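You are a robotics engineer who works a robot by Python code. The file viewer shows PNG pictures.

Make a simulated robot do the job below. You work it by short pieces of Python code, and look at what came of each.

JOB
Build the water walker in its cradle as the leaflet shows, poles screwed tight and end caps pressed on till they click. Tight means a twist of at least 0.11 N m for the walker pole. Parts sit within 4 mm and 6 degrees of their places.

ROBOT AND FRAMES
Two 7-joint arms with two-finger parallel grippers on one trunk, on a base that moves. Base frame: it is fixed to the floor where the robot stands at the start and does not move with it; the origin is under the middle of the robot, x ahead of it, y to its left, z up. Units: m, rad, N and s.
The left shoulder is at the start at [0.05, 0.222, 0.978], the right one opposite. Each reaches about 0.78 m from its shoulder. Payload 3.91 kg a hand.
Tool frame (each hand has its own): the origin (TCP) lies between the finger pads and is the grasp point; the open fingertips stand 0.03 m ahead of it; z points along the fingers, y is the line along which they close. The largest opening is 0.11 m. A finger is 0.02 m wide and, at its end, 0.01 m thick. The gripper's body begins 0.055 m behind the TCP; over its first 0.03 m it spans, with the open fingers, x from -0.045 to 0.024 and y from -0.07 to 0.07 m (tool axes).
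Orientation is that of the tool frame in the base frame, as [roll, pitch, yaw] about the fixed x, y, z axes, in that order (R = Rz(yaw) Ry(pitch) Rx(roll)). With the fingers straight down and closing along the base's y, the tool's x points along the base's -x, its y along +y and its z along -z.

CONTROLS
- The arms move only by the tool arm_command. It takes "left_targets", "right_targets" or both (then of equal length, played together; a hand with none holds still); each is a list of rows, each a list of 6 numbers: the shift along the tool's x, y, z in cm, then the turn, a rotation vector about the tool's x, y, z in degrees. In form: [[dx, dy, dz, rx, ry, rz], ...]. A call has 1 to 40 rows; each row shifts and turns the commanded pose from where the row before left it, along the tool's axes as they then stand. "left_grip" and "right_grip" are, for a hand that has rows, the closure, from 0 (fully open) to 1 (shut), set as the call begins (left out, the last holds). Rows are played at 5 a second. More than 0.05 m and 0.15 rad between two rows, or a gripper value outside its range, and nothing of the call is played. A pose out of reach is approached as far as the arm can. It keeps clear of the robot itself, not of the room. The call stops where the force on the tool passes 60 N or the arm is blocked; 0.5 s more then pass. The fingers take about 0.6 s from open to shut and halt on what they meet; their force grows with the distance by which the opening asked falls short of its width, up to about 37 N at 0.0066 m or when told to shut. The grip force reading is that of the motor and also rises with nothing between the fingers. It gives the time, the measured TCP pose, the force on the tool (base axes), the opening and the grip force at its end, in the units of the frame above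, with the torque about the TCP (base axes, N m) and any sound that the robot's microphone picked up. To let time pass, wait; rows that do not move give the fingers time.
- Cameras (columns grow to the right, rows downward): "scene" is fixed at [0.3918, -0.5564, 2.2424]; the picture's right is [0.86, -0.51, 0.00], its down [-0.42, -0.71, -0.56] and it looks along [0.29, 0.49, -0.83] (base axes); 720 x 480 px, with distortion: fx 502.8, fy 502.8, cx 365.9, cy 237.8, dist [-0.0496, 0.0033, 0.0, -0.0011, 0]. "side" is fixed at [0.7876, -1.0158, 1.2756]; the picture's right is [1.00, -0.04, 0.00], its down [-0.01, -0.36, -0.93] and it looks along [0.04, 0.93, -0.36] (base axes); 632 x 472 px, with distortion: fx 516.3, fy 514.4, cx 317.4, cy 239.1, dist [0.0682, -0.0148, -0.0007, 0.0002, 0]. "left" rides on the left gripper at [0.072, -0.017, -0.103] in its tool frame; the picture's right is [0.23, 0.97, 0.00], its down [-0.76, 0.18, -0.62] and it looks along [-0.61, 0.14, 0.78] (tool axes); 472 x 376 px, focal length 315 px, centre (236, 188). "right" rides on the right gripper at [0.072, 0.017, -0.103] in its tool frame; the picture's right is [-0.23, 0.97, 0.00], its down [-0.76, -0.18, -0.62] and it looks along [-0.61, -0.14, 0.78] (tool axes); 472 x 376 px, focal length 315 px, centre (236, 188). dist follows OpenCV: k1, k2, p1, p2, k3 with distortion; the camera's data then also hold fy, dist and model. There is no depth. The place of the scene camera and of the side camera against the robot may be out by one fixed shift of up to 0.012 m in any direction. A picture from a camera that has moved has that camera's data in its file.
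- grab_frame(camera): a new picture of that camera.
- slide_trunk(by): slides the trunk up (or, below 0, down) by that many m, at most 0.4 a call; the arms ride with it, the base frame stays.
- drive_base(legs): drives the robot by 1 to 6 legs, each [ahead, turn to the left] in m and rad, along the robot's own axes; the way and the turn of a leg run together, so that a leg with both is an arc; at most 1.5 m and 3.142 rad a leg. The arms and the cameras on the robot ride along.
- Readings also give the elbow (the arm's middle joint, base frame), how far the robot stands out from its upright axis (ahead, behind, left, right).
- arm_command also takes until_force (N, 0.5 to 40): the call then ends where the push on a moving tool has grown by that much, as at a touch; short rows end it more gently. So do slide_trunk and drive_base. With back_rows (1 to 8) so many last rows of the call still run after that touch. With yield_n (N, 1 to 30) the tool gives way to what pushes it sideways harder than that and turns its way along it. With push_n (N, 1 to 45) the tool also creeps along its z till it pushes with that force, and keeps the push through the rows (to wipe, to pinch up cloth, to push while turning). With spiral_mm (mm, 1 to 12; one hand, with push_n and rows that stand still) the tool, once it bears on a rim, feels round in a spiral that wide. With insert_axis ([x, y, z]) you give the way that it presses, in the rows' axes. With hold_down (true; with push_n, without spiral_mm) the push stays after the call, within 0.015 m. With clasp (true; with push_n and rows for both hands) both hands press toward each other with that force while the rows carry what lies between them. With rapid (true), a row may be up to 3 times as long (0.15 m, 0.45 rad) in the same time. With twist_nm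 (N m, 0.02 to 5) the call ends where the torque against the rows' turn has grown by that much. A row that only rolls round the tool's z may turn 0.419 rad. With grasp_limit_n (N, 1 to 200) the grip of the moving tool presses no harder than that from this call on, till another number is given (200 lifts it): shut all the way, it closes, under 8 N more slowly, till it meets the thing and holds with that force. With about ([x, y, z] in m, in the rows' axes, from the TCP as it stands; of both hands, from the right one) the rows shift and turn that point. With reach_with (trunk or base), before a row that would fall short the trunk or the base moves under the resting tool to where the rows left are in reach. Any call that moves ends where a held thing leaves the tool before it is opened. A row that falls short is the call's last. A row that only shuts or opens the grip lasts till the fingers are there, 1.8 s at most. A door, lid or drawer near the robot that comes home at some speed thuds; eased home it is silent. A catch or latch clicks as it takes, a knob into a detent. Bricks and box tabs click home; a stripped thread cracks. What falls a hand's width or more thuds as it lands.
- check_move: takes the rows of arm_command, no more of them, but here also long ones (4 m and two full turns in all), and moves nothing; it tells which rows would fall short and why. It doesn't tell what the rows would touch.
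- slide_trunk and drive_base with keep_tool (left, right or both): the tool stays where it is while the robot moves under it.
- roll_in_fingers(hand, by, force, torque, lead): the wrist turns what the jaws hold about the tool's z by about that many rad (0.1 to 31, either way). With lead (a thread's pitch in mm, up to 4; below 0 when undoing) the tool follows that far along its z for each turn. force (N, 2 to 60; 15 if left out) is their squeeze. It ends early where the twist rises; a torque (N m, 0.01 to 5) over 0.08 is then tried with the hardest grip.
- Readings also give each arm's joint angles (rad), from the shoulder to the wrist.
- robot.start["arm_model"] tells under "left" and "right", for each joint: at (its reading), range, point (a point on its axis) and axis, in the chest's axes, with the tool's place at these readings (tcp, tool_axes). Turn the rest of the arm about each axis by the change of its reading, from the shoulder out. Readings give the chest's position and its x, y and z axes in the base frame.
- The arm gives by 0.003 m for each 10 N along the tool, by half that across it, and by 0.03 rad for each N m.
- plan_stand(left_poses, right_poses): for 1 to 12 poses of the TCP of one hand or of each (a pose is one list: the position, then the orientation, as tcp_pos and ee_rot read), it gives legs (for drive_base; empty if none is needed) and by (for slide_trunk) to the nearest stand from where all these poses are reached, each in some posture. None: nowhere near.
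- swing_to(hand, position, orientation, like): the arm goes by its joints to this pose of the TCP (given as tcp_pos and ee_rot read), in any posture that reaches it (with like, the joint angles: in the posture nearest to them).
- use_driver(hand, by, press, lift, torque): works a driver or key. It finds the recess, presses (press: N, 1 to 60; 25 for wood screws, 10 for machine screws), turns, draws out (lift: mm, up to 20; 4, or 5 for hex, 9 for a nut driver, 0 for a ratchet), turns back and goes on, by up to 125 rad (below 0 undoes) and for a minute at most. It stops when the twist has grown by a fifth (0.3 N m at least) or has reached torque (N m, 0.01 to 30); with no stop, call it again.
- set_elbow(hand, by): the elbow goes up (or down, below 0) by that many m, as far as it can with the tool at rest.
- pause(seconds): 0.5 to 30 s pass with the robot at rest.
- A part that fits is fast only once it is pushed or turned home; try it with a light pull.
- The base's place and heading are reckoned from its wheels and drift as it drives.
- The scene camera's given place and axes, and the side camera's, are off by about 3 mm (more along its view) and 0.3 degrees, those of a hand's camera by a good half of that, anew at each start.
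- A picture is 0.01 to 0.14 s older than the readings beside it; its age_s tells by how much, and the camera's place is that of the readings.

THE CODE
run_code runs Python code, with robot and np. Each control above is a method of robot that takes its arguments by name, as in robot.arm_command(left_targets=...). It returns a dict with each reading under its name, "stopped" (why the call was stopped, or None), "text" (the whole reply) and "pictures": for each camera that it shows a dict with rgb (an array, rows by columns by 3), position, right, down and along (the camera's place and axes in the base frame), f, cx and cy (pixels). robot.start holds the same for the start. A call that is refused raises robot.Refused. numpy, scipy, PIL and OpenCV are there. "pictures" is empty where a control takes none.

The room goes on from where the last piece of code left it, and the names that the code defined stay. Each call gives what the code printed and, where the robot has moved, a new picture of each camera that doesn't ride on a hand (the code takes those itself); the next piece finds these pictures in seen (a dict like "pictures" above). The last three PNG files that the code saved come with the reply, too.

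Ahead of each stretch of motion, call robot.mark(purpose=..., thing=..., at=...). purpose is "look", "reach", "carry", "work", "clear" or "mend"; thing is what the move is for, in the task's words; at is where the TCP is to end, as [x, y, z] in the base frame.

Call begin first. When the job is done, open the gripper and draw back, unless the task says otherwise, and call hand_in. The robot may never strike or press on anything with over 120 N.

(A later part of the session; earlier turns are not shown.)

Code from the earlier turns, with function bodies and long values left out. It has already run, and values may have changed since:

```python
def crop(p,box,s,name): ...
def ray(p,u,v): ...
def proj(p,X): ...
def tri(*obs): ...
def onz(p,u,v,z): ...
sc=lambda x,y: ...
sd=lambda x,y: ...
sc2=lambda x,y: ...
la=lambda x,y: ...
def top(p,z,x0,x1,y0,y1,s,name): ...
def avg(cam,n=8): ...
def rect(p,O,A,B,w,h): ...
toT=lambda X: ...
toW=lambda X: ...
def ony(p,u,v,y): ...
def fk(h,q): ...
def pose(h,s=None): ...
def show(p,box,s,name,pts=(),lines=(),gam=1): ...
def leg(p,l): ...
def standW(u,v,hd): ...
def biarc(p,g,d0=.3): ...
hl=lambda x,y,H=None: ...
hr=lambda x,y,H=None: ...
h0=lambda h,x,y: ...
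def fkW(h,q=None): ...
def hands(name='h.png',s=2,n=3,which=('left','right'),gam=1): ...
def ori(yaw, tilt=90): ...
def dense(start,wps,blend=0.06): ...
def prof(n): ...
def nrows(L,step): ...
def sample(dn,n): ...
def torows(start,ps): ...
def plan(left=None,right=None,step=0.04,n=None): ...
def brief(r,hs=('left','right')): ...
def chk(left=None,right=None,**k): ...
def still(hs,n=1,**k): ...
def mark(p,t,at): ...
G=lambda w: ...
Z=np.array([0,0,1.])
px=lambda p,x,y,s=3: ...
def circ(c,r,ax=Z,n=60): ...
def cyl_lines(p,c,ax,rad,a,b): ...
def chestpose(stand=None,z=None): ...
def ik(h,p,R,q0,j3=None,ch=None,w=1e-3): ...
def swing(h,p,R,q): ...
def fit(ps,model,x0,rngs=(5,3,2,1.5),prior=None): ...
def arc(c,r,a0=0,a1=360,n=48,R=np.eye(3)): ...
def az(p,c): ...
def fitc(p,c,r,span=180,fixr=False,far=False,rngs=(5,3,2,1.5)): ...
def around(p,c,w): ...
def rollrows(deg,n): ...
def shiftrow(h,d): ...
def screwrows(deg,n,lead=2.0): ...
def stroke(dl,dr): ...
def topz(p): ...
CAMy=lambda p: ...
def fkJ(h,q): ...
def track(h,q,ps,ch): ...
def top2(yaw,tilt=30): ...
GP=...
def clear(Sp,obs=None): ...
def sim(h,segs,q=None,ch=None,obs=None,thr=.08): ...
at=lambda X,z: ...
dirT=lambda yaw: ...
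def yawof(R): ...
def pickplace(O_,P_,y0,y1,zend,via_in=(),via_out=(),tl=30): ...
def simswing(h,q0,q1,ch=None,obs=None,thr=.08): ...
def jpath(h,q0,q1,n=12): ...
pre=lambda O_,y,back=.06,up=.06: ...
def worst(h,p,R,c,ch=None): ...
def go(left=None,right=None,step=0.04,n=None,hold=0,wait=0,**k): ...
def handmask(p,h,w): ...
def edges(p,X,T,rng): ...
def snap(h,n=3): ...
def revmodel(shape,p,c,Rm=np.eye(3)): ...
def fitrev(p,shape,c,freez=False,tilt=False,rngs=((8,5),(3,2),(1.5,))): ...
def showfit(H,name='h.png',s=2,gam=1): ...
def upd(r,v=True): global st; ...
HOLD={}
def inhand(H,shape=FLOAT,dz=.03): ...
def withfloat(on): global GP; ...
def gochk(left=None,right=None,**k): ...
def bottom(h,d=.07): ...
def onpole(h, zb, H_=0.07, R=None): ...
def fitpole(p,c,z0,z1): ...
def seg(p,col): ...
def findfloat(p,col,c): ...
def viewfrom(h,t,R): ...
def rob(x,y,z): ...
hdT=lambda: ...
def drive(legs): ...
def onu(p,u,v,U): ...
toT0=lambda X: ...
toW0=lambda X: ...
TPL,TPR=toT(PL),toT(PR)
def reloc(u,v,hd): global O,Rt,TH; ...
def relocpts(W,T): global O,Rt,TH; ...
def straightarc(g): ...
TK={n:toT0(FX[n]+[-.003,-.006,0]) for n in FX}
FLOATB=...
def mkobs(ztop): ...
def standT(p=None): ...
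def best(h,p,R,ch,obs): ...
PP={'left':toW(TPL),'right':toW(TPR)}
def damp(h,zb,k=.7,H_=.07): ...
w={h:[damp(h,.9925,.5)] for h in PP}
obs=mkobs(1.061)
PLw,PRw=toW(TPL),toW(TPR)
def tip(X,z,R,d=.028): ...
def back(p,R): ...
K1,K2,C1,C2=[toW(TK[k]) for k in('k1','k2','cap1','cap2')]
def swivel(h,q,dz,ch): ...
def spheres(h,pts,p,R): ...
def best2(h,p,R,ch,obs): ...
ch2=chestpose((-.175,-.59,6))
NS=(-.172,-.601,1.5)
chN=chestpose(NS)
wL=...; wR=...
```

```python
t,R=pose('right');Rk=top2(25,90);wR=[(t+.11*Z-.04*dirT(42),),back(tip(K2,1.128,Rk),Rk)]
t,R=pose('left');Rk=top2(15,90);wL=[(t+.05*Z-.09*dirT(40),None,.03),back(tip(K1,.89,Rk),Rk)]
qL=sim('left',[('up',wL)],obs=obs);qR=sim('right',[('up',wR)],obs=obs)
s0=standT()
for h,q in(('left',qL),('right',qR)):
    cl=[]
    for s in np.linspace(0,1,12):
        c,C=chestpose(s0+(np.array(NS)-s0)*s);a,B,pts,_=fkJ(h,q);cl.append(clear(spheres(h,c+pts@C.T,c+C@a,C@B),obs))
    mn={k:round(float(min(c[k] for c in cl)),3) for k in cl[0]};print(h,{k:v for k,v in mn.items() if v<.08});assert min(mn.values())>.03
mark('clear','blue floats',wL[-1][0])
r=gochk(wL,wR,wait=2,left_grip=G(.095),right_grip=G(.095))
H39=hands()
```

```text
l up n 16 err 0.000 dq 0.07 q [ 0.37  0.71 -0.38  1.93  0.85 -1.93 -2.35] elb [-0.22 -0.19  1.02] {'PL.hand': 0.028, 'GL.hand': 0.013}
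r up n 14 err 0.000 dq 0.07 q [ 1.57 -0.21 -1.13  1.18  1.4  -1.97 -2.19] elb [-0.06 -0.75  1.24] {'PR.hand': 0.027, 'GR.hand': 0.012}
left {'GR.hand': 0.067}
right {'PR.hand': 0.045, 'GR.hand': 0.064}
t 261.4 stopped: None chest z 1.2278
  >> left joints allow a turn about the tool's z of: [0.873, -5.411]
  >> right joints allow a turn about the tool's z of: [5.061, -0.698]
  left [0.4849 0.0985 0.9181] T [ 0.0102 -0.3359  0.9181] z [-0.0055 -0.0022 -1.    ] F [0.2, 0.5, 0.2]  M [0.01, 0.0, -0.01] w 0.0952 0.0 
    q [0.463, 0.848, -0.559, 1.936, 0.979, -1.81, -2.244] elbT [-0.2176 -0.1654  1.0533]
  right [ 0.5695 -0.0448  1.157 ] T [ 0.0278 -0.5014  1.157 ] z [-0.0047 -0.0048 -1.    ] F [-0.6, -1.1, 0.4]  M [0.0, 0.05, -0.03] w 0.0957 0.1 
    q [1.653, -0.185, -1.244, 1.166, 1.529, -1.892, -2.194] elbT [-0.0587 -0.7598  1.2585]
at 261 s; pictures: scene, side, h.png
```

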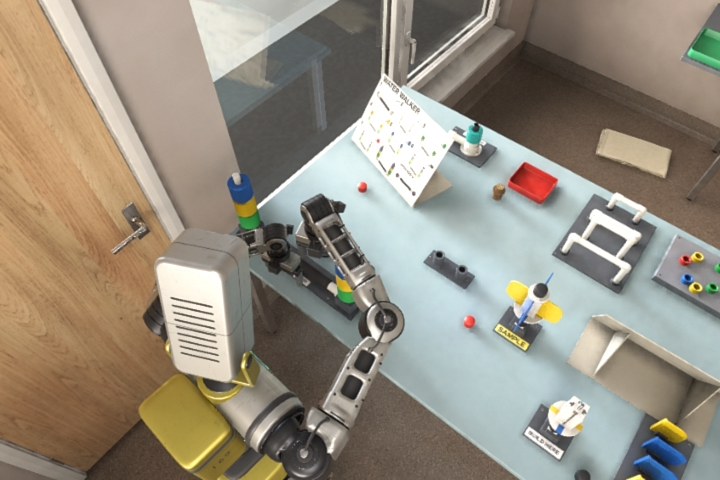

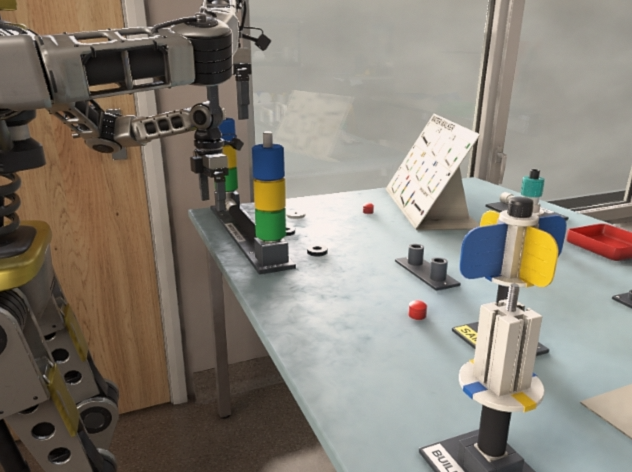

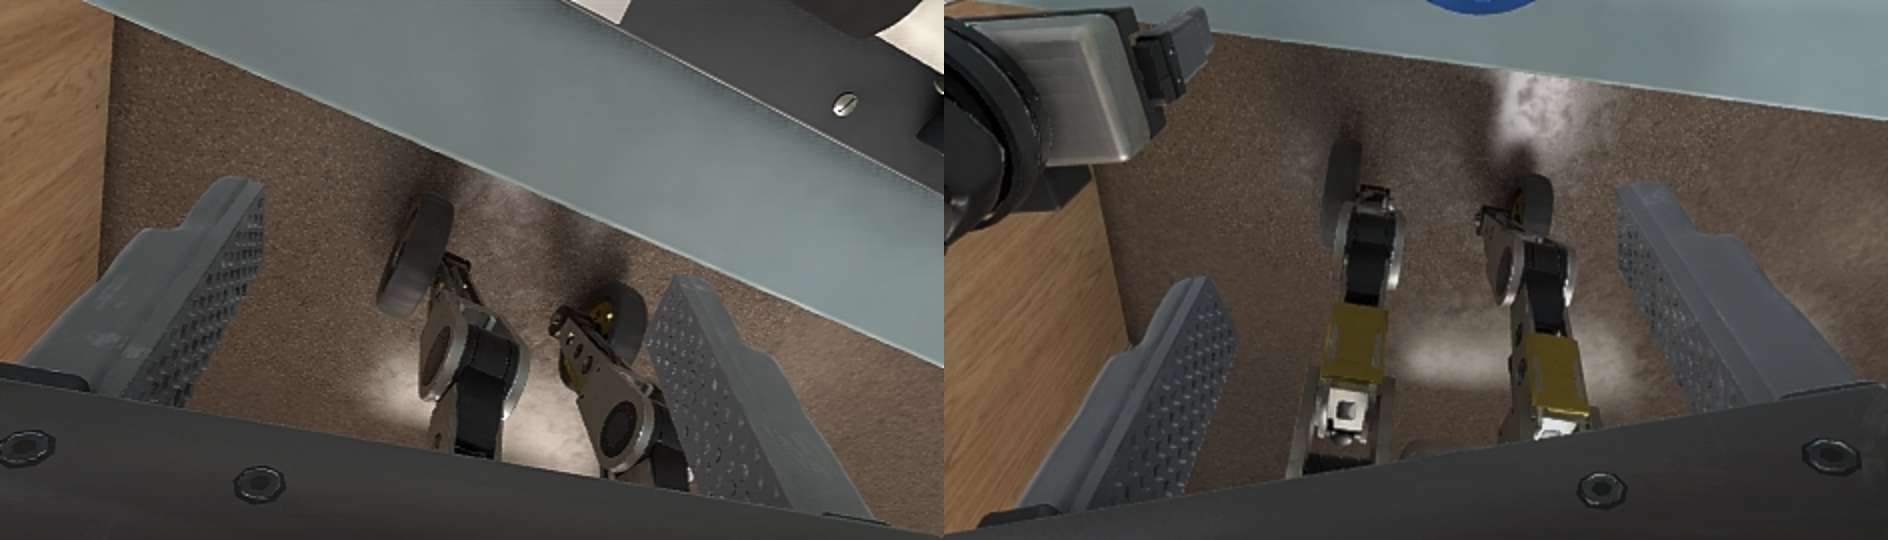

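```python
mark('reach','black washers',at(K1,.814))
r=drive([[.217,np.radians(4.0)]]);brief(r);H40=hands()
```

```text
t 263.5 stopped: None chest z 1.2275
stand [-0.1697 -0.6024  1.3111]
t 263.5 stopped: None chest z 1.2275
  left [0.6606 0.2041 0.9182] T [ 0.2138 -0.3125  0.9182] z [-0.0048 -0.0001 -1.    ] F [0.6, -0.6, 0.3]  M [0.0, 0.01, -0.01] w 0.0952 0.1 
    q [0.464, 0.846, -0.559, 1.934, 0.977, -1.81, -2.244] elbT [-0.0241 -0.1579  1.0542]
  right [0.7542 0.0661 1.1581] T [ 0.2419 -0.4769  1.1581] z [-0.0049 -0.0043 -1.    ] F [0.4, -0.3, 0.6]  M [0.01, -0.01, 0.03] w 0.0957 0.0 
    q [1.653, -0.185, -1.243, 1.166, 1.527, -1.892, -2.194] elbT [ 0.1717 -0.7441  1.2606]
at 264 s; pictures: scene, side, h.png
```

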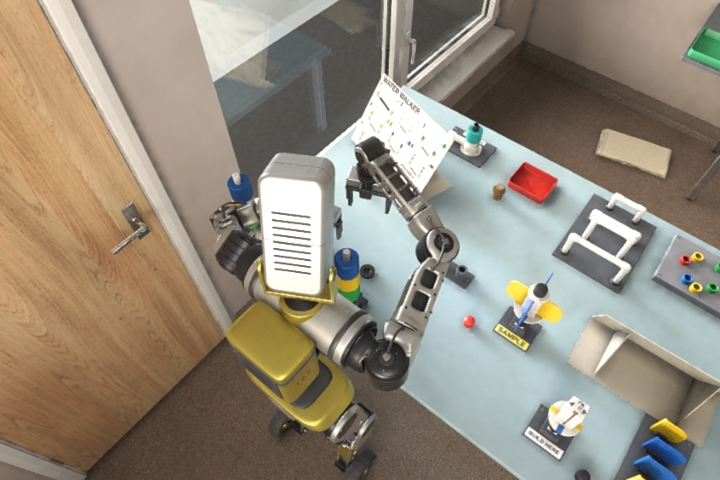

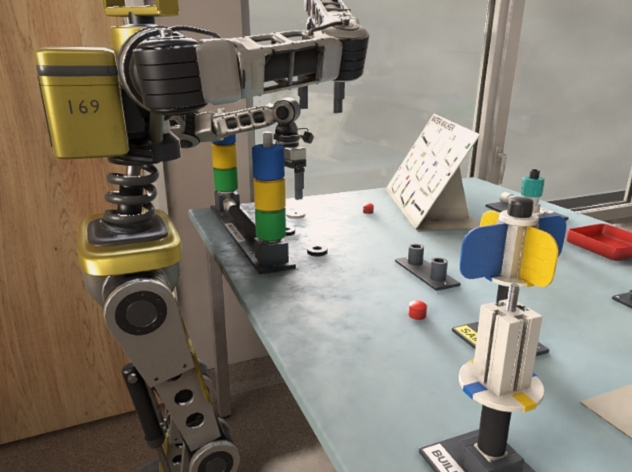

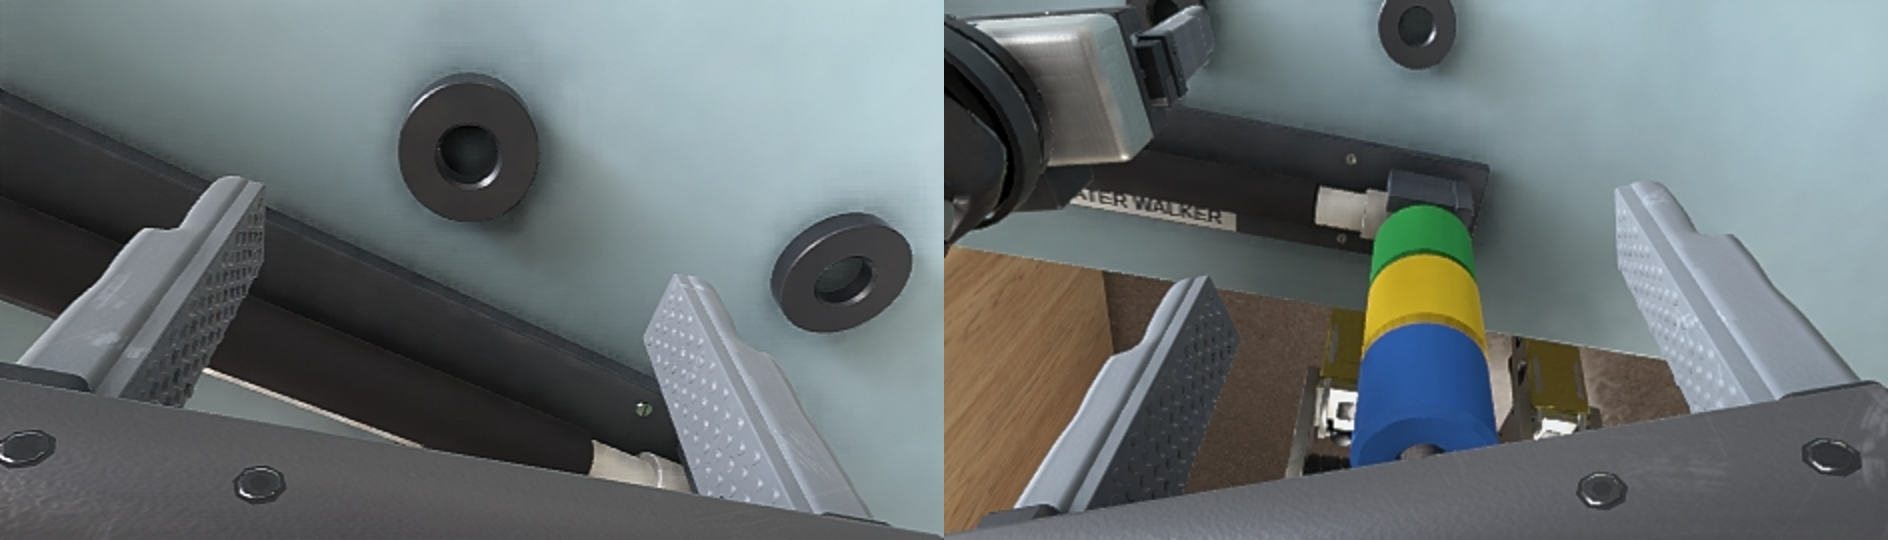

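```python
WASH=dict(hull=[(.0255,0),(.026,-.0007),(.026,-.0115)],rings=[(.0125,0)])
KK={}
for n,o in(('k1',hl(468,155,H40)),('k2',hl(843,279,H40)),('k2r',hr(1417,28,H40))):
    c,e=fitrev(o[0],WASH,onz(*o,.790));KK[n]=c;o[0]['fit'].pop();c2,e=fitrev(o[0],WASH,c,True);print(n,toT(c),toT(c2),e)
showfit(H40,'a.png')
r=gochk([(at(KK['k1'],.811),top2(15,90))],step=.03,left_grip=G(.078))
H41=hands(which=('left',));c,e=fitrev(H41['left'],WASH,KK['k1'],True);print(c,c-pose('left')[0]);showfit(H41,s=3)
```

```text
k1 [ 0.2055 -0.3155  0.79  ] [ 0.2052 -0.3156  0.7888] 0.19744752290955225
k2 [ 0.2338 -0.4784  0.79  ] [ 0.2336 -0.4796  0.7886] 0.02640170293133963
k2r [ 0.2339 -0.4806  0.79  ] [ 0.2335 -0.4807  0.7881] 0.03417567542283034
t 265.3 stopped: None chest z 1.2275
  >> left joints allow a turn about the tool's z of: [0.873, -4.014]
  left [0.6556 0.1984 0.8108] T [ 0.207  -0.3157  0.8108] z [ 0.0002  0.0009 -1.    ] F [-0.5, -0.1, -0.5]  M [-0.04, 0.01, 0.0] w 0.0768 0.1 
    q [0.332, 0.787, -0.672, 1.751, 0.817, -1.531, -2.311] elbT [-0.043  -0.1753  1.0266]
[0.6543 0.1979 0.7892] [-0.0014 -0.0006 -0.0216]
at 265 s; pictures: scene, side, a.png, h.png
```

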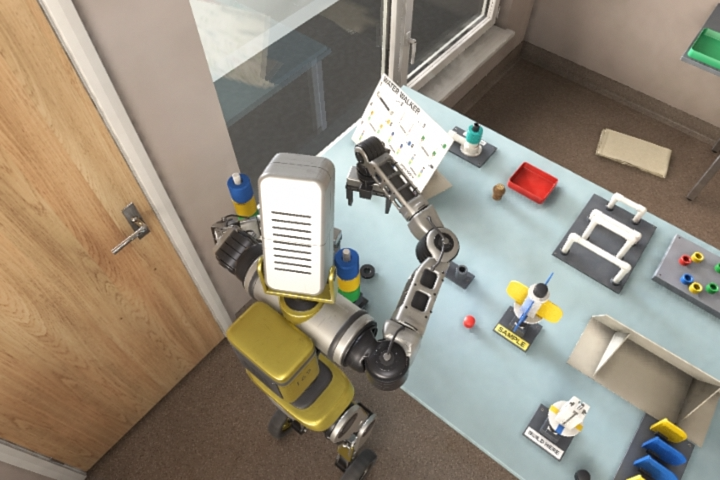

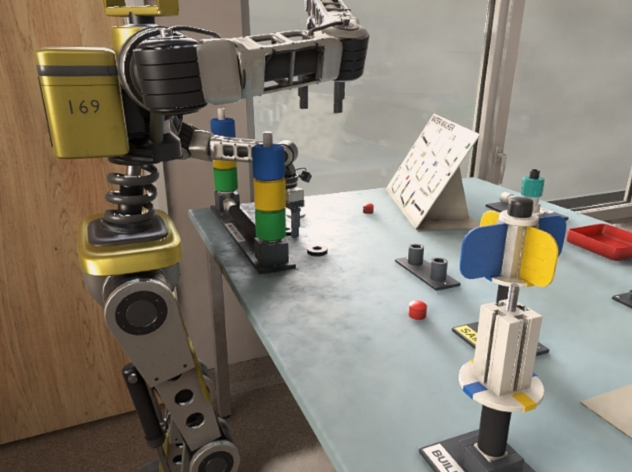

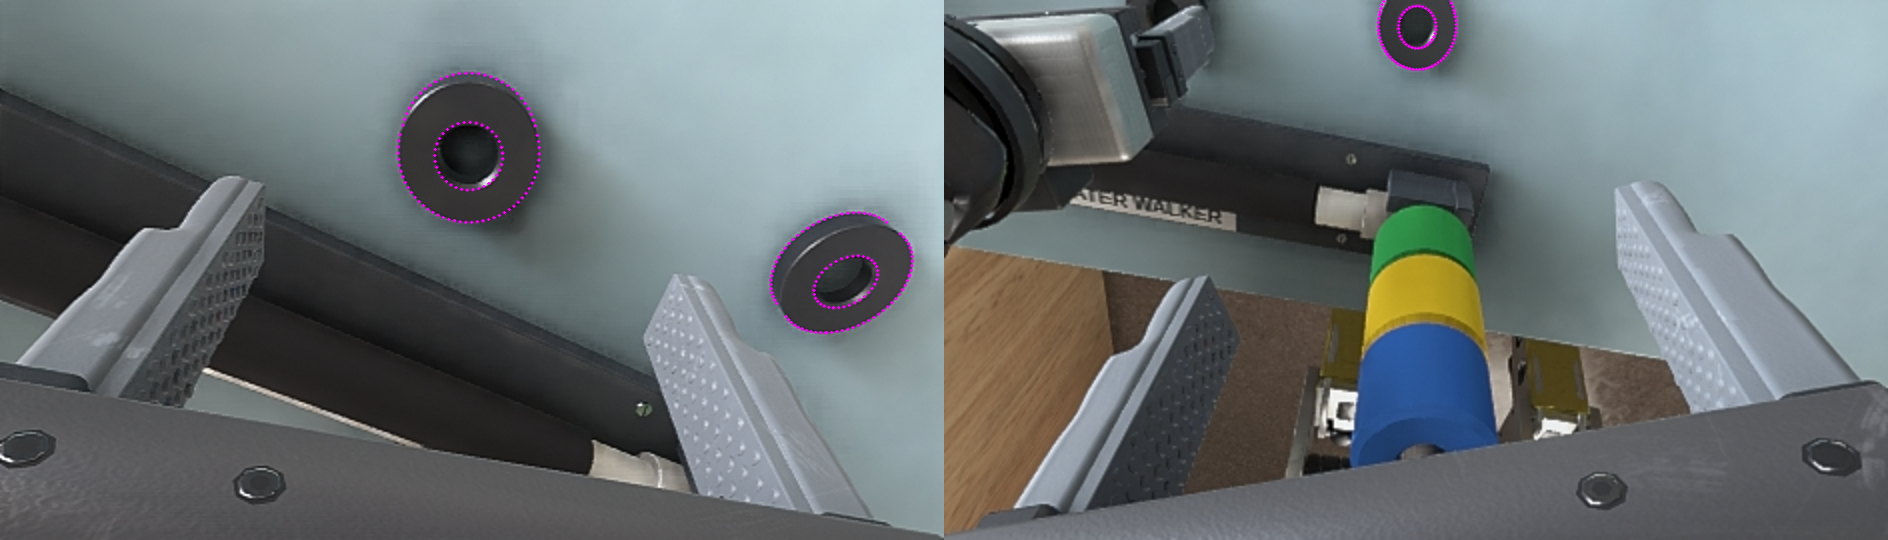

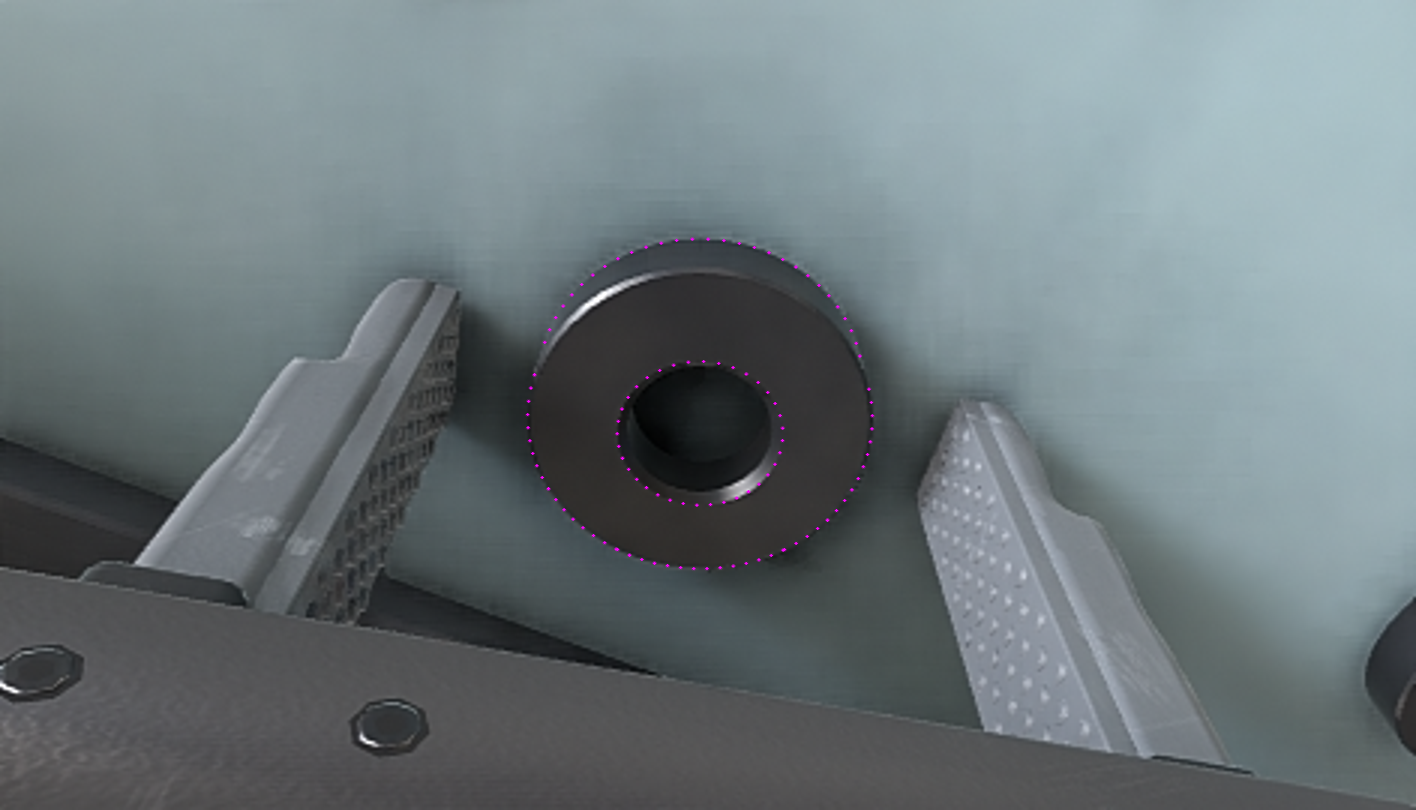

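```python
r=go([(at(c,.8105),top2(15,90))],n=1,hold=5,left_grip=1.)
H41=hands(which=('left',));inhand(H41,WASH,-.021)
relocpts([KK['k1'],(KK['k2']+KK['k2r'])/2],[TK['k1'],TK['k2']]) if False else None
sh=np.array([-.003,-.003,0]);PP={'left':toW(TPL+sh),'right':toW(TPR+sh)};obs=mkobs(1.061)
t,R=pose('left')
for y,d,b in((30,.085,-60),(30,.085,-40),(30,.10,-50)):
    v=at(PP['left'],1.15)+d*dirT(b);print(y,d,b,proj(viewfrom('left',v,top2(y,90)),[PP['left']]))
v=at(PP['left'],1.15)+.085*dirT(-60)
wL=[(t+.08*Z,),(toW([.225,-.27,1.15]),top2(20,90),.05),(v,top2(30,90))]
sim('left',[('c',wL),('o',[(at(PP['left'],1.15),),(at(PP['left'],1.095),)])],obs=obs);chk(wL)
```

```text
t 266.6 stopped: None chest z 1.2275
  >> left joints allow a turn about the tool's z of: [0.873, -4.014]
  left [0.6538 0.1963 0.8093] T [ 0.2044 -0.3168  0.8093] z [ 0.002   0.0001 -1.    ] F [0.1, 0.4, 0.4] [0.16, 0.01, 0.23] M [-0.01, 0.01, 0.0] w 0.0501 11.2 
    q [0.326, 0.792, -0.67, 1.756, 0.815, -1.527, -2.307] elbT [-0.0443 -0.1735  1.0263]
left top-tcp [ 0.0003  0.     -0.0202] axis [-0.0322 -0.0264  0.9991] 0.17
30 0.085 -60 [[72.7427 70.3028]]
30 0.085 -40 [[ 86.5681 122.8083]]
30 0.1 -50 [[49.3282 96.3623]]
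l c n 16 err 0.000 dq 0.10 q [ 1.4   1.59 -1.02  1.91  1.71 -1.93 -2.3 ] elb [-0.12 -0.08  1.24] {'PL.arm': 0.052, 'PL.hand': 0.032, 'GL.arm': 0.04, 'GL.hand': 0.057}
l o n 6 err 0.000 dq 0.05 q [ 1.33  1.83 -1.2   1.85  1.67 -1.69 -2.61] elb [-0.19 -0.09  1.25] {'PL.hand': 0.029, 'GL.hand': 0.016, 'wall': 0.076}
16 every row is in reach
at 267 s; pictures: scene, side, h.png
```

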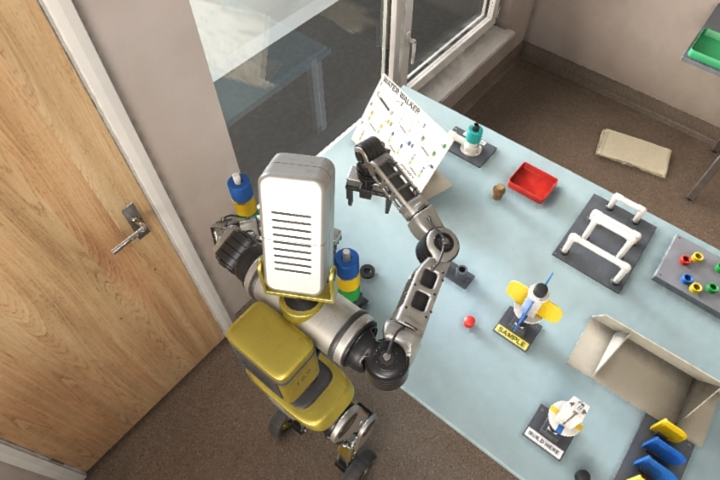

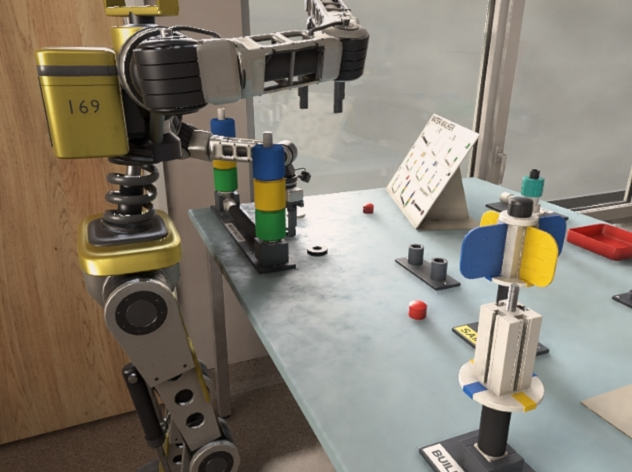

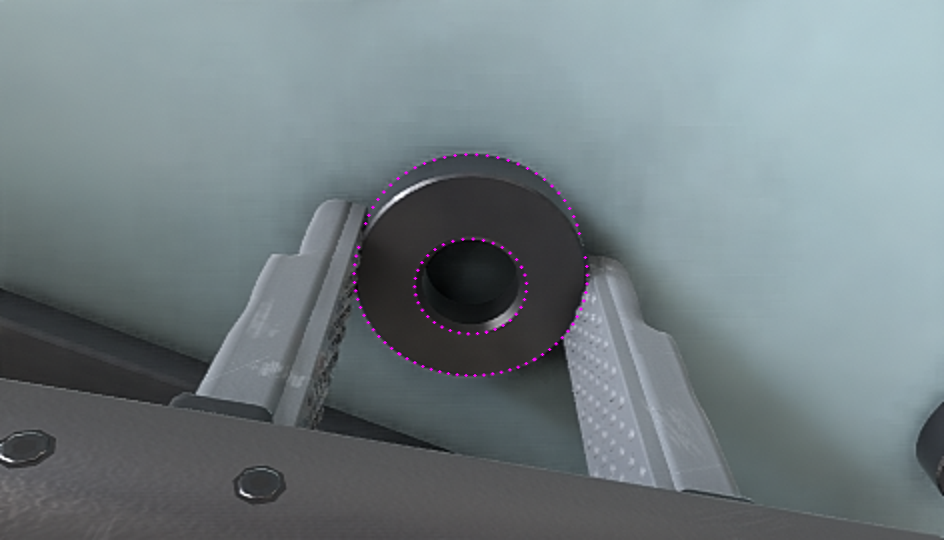

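```python
HOLD['left']=(R.T@np.array([.0003,0,-.0205]),R.T@Z)
K2=(KK['k2']+KK['k2r'])/2
wR=[(at(K2,.875),top2(25,90))]
sim('right',[('k',wR),('g',[(at(K2,.811),)])],obs=obs)
def stagger(wL,wR,dL=0,dR=0,step=.04):
    a=[[0.]*6]*dL+plan(left=wL,step=step)['left_targets'];b=[[0.]*6]*dR+plan(right=wR,step=step)['right_targets'];n=max(len(a),len(b))
    return dict(left_targets=a+[[0.]*6]*(n-len(a)),right_targets=b+[[0.]*6]*(n-len(b)))
def run(a,**k):
    c=robot.check_move(**a)['text'];assert c.startswith('every'),c
    r=upd(robot.arm_command(**a,**k),False);brief(r);return r
mark('carry','black washer',at(PP['left'],1.094))
r=run(stagger(wL,wR,0,9),right_grip=G(.078));H42=hands()
print({k:round(float(v),3) for k,v in clear(spheres('right',fkW('right')[2],*pose('right')),obs).items() if v<.08})
sim('right',[('g',[(at(K2,.811),)])],obs=obs)
```

```text
r k n 11 err 0.000 dq 0.03 q [ 1.17 -0.15 -1.61  1.14  1.2  -1.43 -2.23] elb [ 0.15 -0.75  1.11] {'PR.arm': 0.06, 'PR.hand': 0.067, 'GR.arm': 0.037, 'GR.hand': 0.043}
r g n 4 err 0.000 dq 0.04 q [ 1.06 -0.2  -1.67  0.96  1.15 -1.3  -2.31] elb [ 0.13 -0.74  1.09] {'PR.arm': 0.053, 'PR.hand': 0.067, 'GR.arm': 0.029, 'GR.hand': 0.043}
t 271.0 stopped: None chest z 1.2277
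  >> left joints allow a turn about the tool's z of: [0.698, -5.236]
  >> right joints allow a turn about the tool's z of: [5.585, -0.698]
  left [0.5238 0.3277 1.15  ] T [ 0.1405 -0.1434  1.15  ] z [ 0.0017 -0.002  -1.    ] F [0.3, 0.1, -0.1]  M [0.03, 0.01, -0.01] w 0.0495 17.9 
    q [1.407, 1.597, -1.025, 1.906, 1.709, -1.929, -2.309] elbT [-0.1194 -0.0789  1.2366]
  right [0.7474 0.0584 0.8764] T [ 0.2325 -0.4811  0.8764] z [-0.0017  0.0006 -1.    ] F [0.2, 0.1, 1.1]  M [-0.02, -0.02, -0.03] w 0.078 0.0 
    q [1.222, -0.14, -1.681, 1.161, 1.274, -1.382, -2.206] elbT [ 0.1575 -0.7547  1.1268]
{'PR.arm': 0.06, 'PR.hand': 0.065, 'GR.arm': 0.038, 'GR.hand': 0.041}
r g n 4 err 0.000 dq 0.04 q [ 1.1  -0.21 -1.74  0.96  1.22 -1.26 -2.29] elb [ 0.14 -0.74  1.1 ] {'PR.arm': 0.054, 'PR.hand': 0.065, 'GR.arm': 0.03, 'GR.hand': 0.041}
at 271 s; pictures: scene, side, h.png
```

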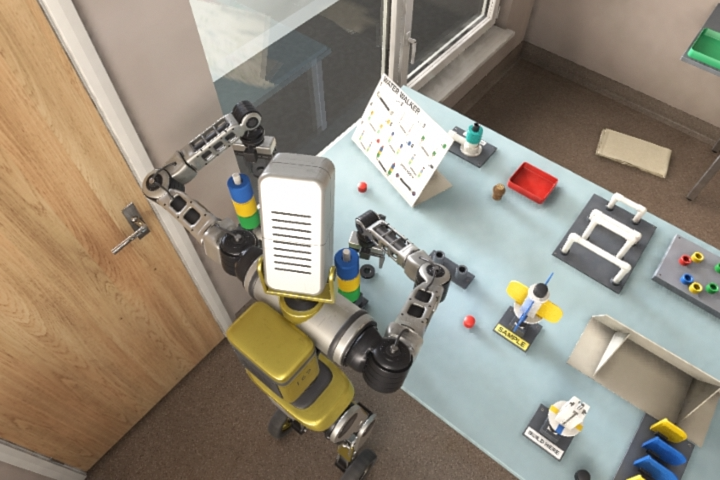

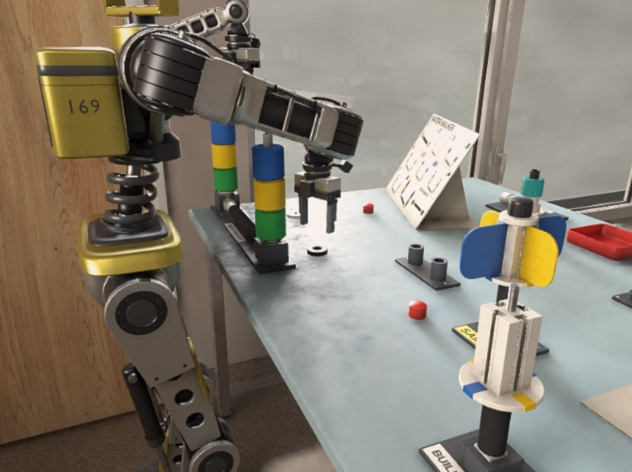

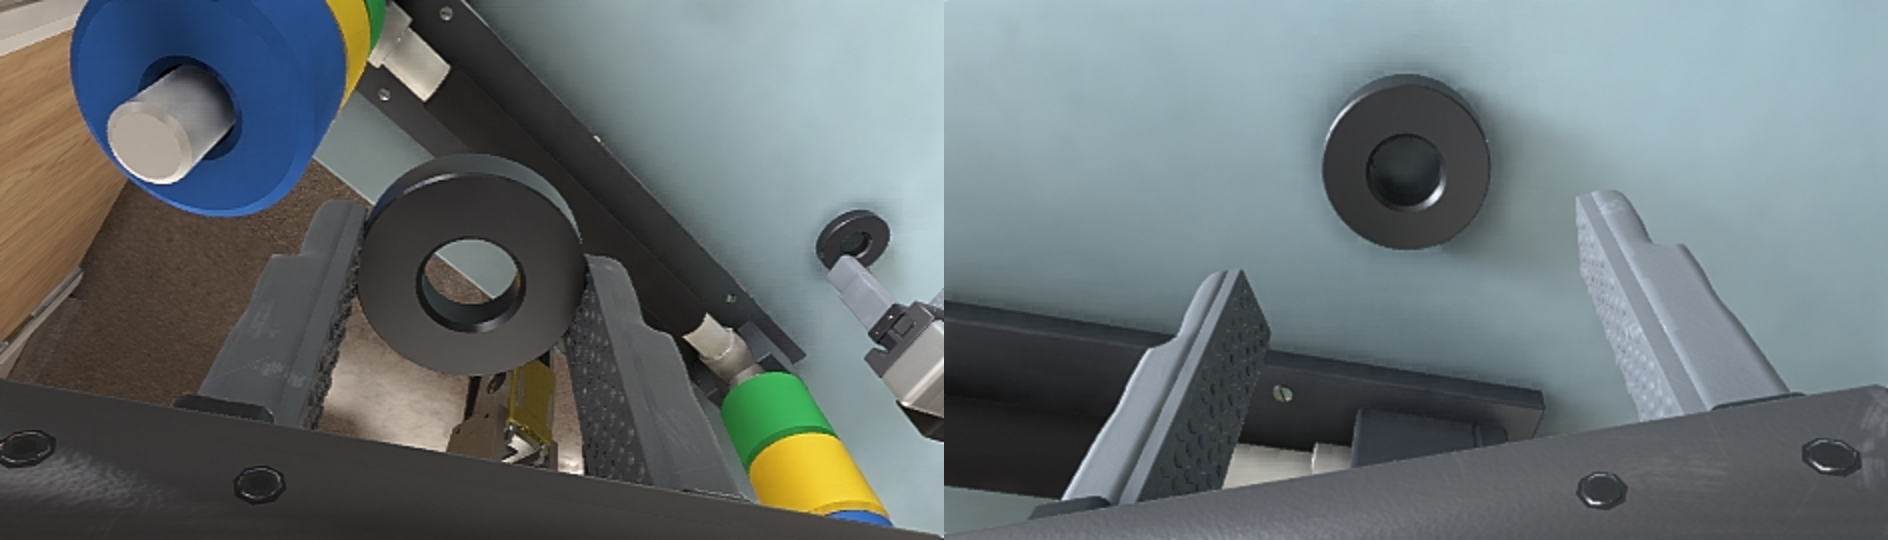

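```python
p=H41['left'];c0=p['tcp']+[.0003,0,-.0205];a0=az(p,c0)
def wm(x,p):
    c=x[:3];A=[arc(c,.0255,a0-60,a0+60,20),arc(c-.0005*Z,.026,a0+95,a0+265,40),arc(c-x[3]*Z,.026,a0-70,a0+70,30),arc(c,x[4],0,350,30)]
    return np.vstack([a for a,b in A]),np.vstack([b for a,b in A])
x,e=fit([p],wm,np.r_[c0,.0105,.0125],(3,2,1.5));print(x,e)
WASH=dict(hull=[(.0255,0),(.026,-.0005),(.026,-x[3])],rings=[(x[4],0),(.0255,0)]);HW=x[3]+.0005
for p in(H41['left'],H42['left']):
    c,a,e=fitrev(p,WASH,p['tcp']-.0205*Z,True,True,rngs=((3,2),(1.5,)));print(p['R'].T@(c-p['tcp']),p['R'].T@a,e)
HOLD['left']=(p['R'].T@(c-p['tcp']),p['R'].T@a)
PTOP=dict(hull=[(.0086,0),(.0105,-.002),(.0105,-.05)],zmin=-.01,rings=[(.0086,0)],side=(.0105,-.004,-.02))
o=hl(144,146,H42);c,e=fitrev(o[0],PTOP,onz(*o,1.089),rngs=((3,2),(1.5,)));print('pole',c-PP['left'],e);PP['left']=c
c,e=fitrev(o[0],dict(hull=FLOATB['hull'],rings=[(.0305,0)]),at(c,1.061),True);print('blue',c-PP['left'])
c,e=fitrev(H42['right'],WASH,K2,True);print(c-K2);K2=c
showfit([H41['left'],H42['left']],gam=.6)
```

```text
[0.6539 0.1959 0.7877 0.012  0.0125] 0.026647209293134362
[-0.0001  0.0003  0.0213] [-0.0081  0.0033 -1.    ] 0.02568333093505926
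[0.0001 0.0003 0.0211] [-0.0031  0.0117 -0.9999] 0.03832972044486618
pole [-0.0024 -0.0009  0.    ] 0.2300077180709964
blue [ 0.003   0.0004 -0.027 ]
[-0.0008  0.0004 -0.0012]
at 271 s; pictures: h.png
```

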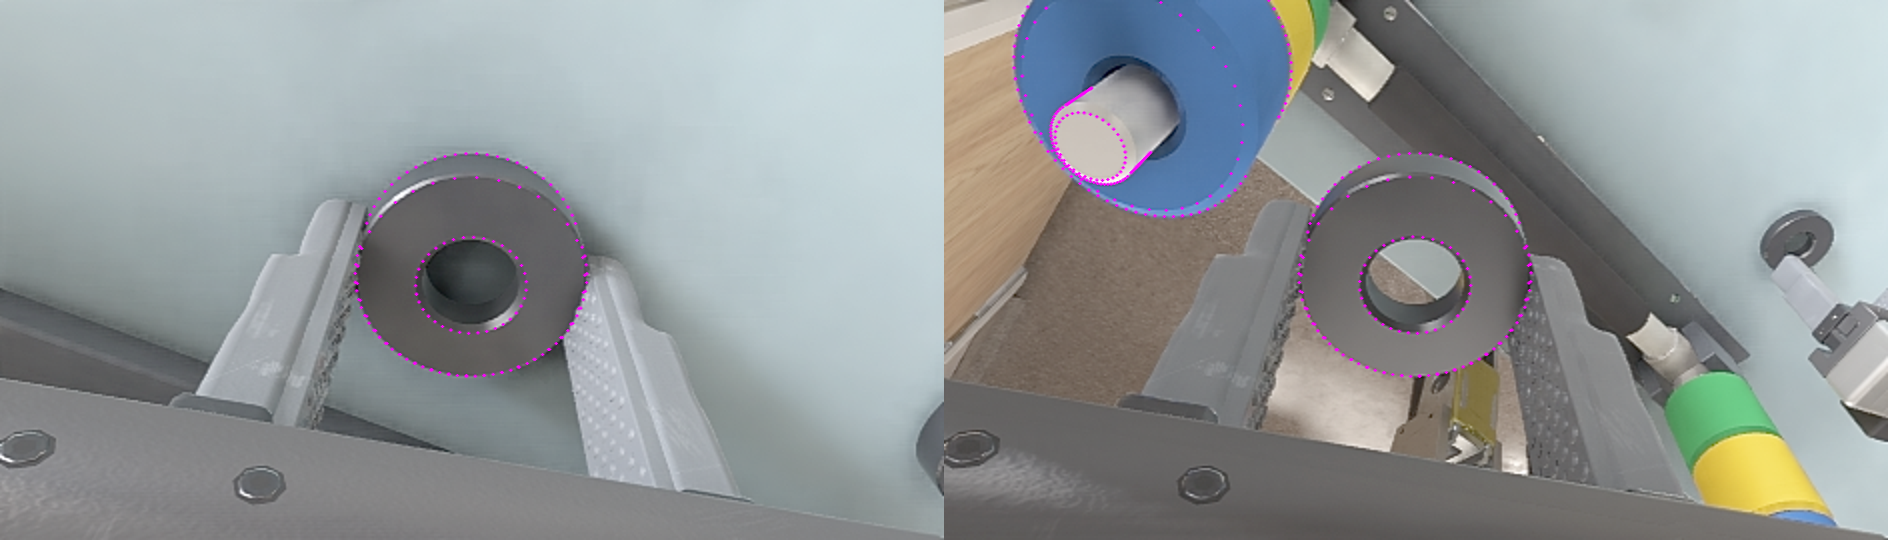

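```python
HW=.012
o=hl(144,146,H42);c,e=fitrev(o[0],PTOP,onz(*o,1.089),True,rngs=((3,2),(1.5,)));print('free',c-PP['left'])
c,e=fitrev(o[0],PTOP,onz(*o,1.0905),rngs=((3,2),(1.5,)));PP['left']=c
wL=[onpole('left',1.112,HW)+(.01,),onpole('left',1.0965,HW)]
r=gochk(wL,[(at(K2,.8105),top2(25,90))],step=.03);H43=hands()
c,e=fitrev(H43['right'],WASH,K2,True);print(c-K2,c-pose('right')[0]);K2=c
p=H43['left'];print(bottom('left',HW)-PP['left'])
showfit(H43,gam=.8)
show(p,(150,50,330,220),6,'a.png',lines=[circ(PP['left'],.0086),circ(PP['left']-.002*Z,.0105),circ(at(PP['left'],1.057),.0345)],gam=.8);
```

```text
free [0.0004 0.0001 0.0007]
t 272.6 stopped: None chest z 1.2278
  >> left joints allow a turn about the tool's z of: [0.349, -5.585]
  >> right joints allow a turn about the tool's z of: [5.585, -0.698]
  left [0.4564 0.3756 1.1314] T [ 0.0991 -0.0719  1.1314] z [-0.     -0.0014 -1.    ] F [0.5, 0.7, 0.1]  M [-0.03, 0.0, 0.03] w 0.0495 18.1 
    q [1.353, 1.805, -1.089, 1.822, 1.691, -1.82, -2.601] elbT [-0.1772 -0.0879  1.2483]
  right [0.7489 0.0626 0.81  ] T [ 0.2356 -0.4779  0.81  ] z [ 0.0005  0.0003 -1.    ] F [0.8, -1.8, 5.7]  M [-0.07, -0.02, -0.07] w 0.0778 0.0 
    q [1.093, -0.218, -1.731, 0.935, 1.213, -1.264, -2.306] elbT [ 0.141  -0.7326  1.0937]
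[-0.     -0.0001 -0.0001] [-0.0018 -0.0019 -0.0213]
[ 0.0017 -0.0004  0.0078]
at 273 s; pictures: scene, side, h.png, a.png
```

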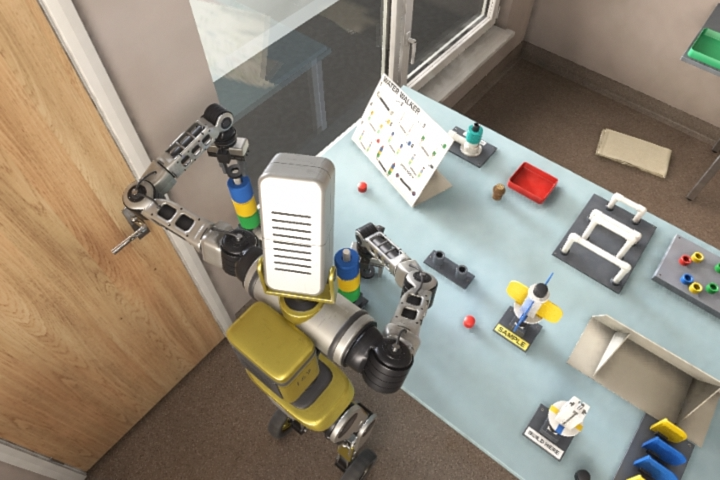

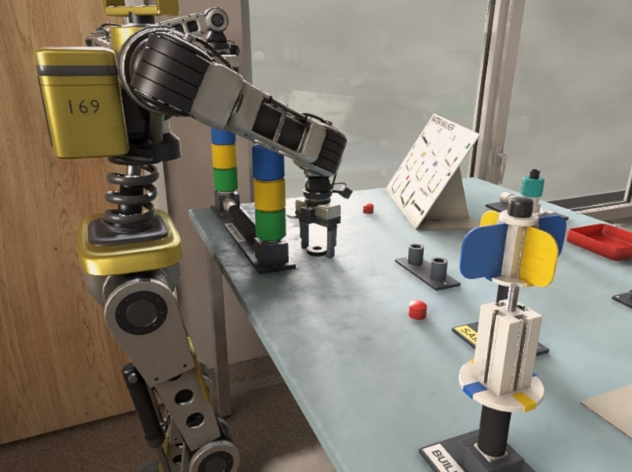

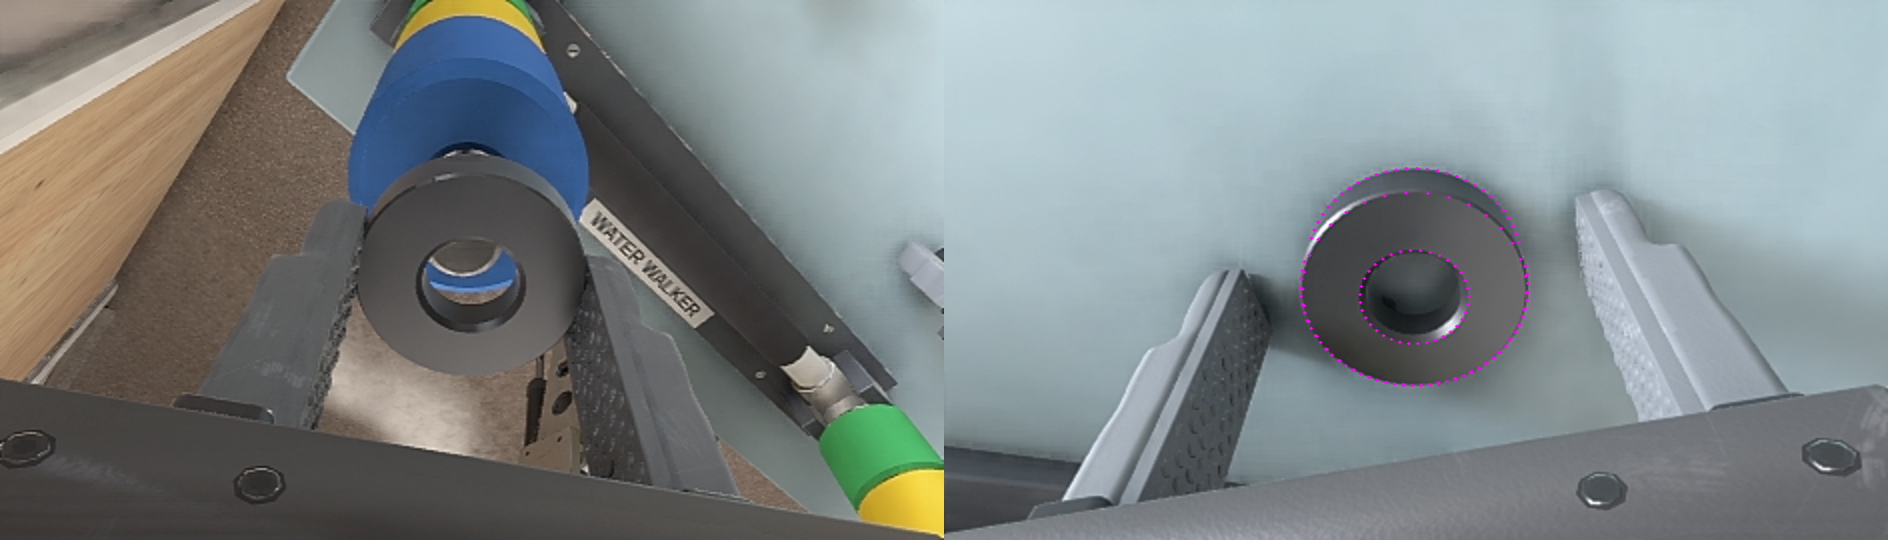

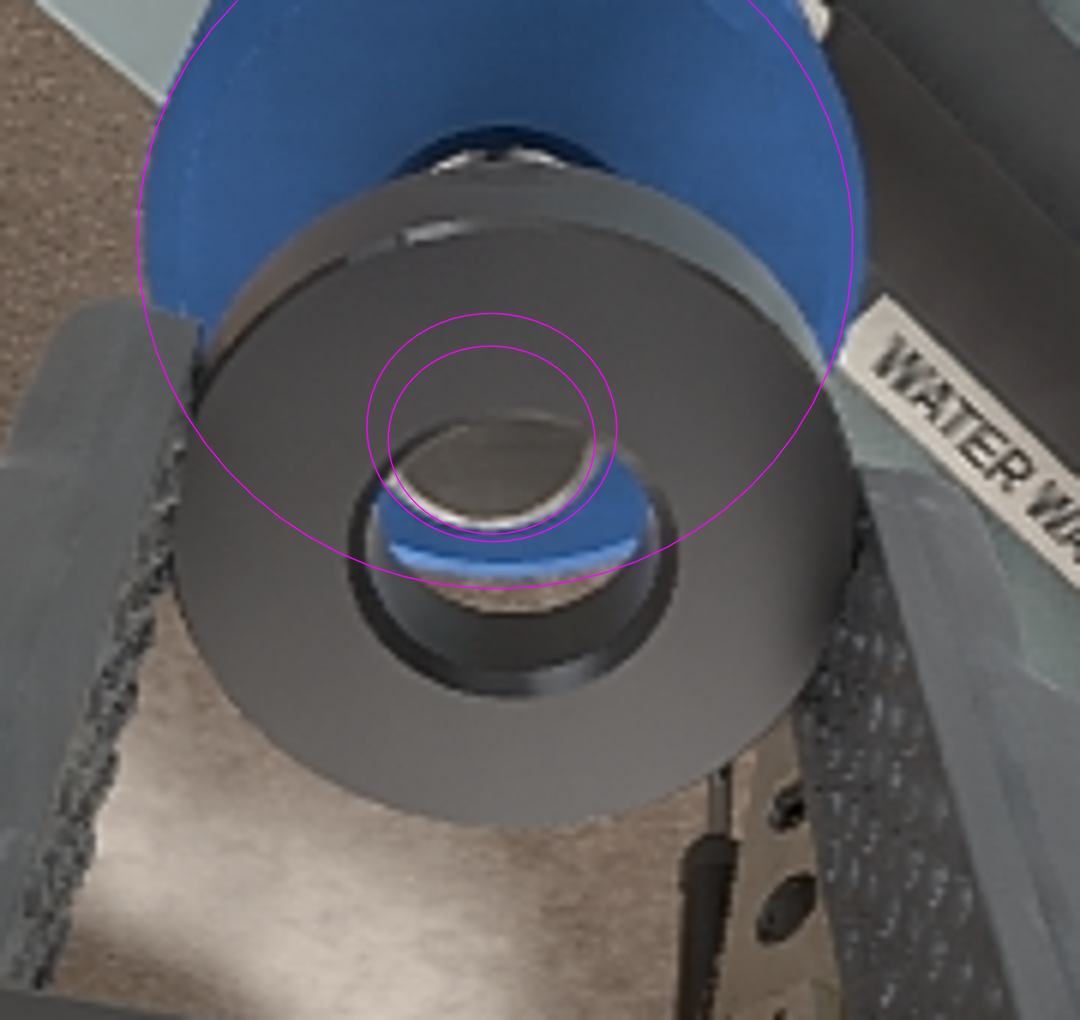

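```python
mark('reach','black washer',at(K2,.812))
r=go(right=[(at(K2,.812),top2(25,90))],n=1,hold=5,right_grip=1.)
PP['left']=PP['left']+.0007*pose('left')[1][:,0]
mark('carry','black washer',at(PP['left'],1.096))
r=go([damp('left',1.094,.9,HW)+(.001,),damp('left',1.0635,.9,HW)],step=.004,until_force=6)
H44=hands();inhand(H44,WASH,-.021);print(bottom('left',HW)-PP['left'])
```

```text
t 274.1 stopped: None chest z 1.2277
  >> right joints allow a turn about the tool's z of: [5.585, -0.698]
  right [0.746  0.0603 0.8102] T [ 0.232  -0.4788  0.8102] z [ 0.0004  0.0009 -1.    ] F [0.0, 0.0, 0.2] [0.11, -0.33, 0.43] M [0.03, -0.02, 0.02] w 0.0497 18.6 
    q [1.094, -0.206, -1.735, 0.965, 1.208, -1.267, -2.288] elbT [ 0.138  -0.7342  1.0945]
t 276.9 stopped: None chest z 1.2277
  >> left joints allow a turn about the tool's z of: [0.349, -5.585]
  left [0.4551 0.3778 1.0949] T [ 0.0988 -0.0693  1.0949] z [ 0.0058 -0.0143 -0.9999] F [0.1, -0.1, 0.1]  M [-0.03, 0.02, -0.01] w 0.0495 17.4 
    q [1.309, 1.833, -1.18, 1.836, 1.688, -1.686, -2.62] elbT [-0.1862 -0.088   1.2522]
left top-tcp [ 0.0004 -0.0004 -0.0212] axis [-0.0034  0.0131  0.9999] 0.03
right top-tcp [ 0.0004  0.0012 -0.0212] axis [-0.0116  0.0093  0.9999] 0.04
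[ 0.0003  0.0007 -0.0287]
at 277 s; pictures: scene, side, h.png
```

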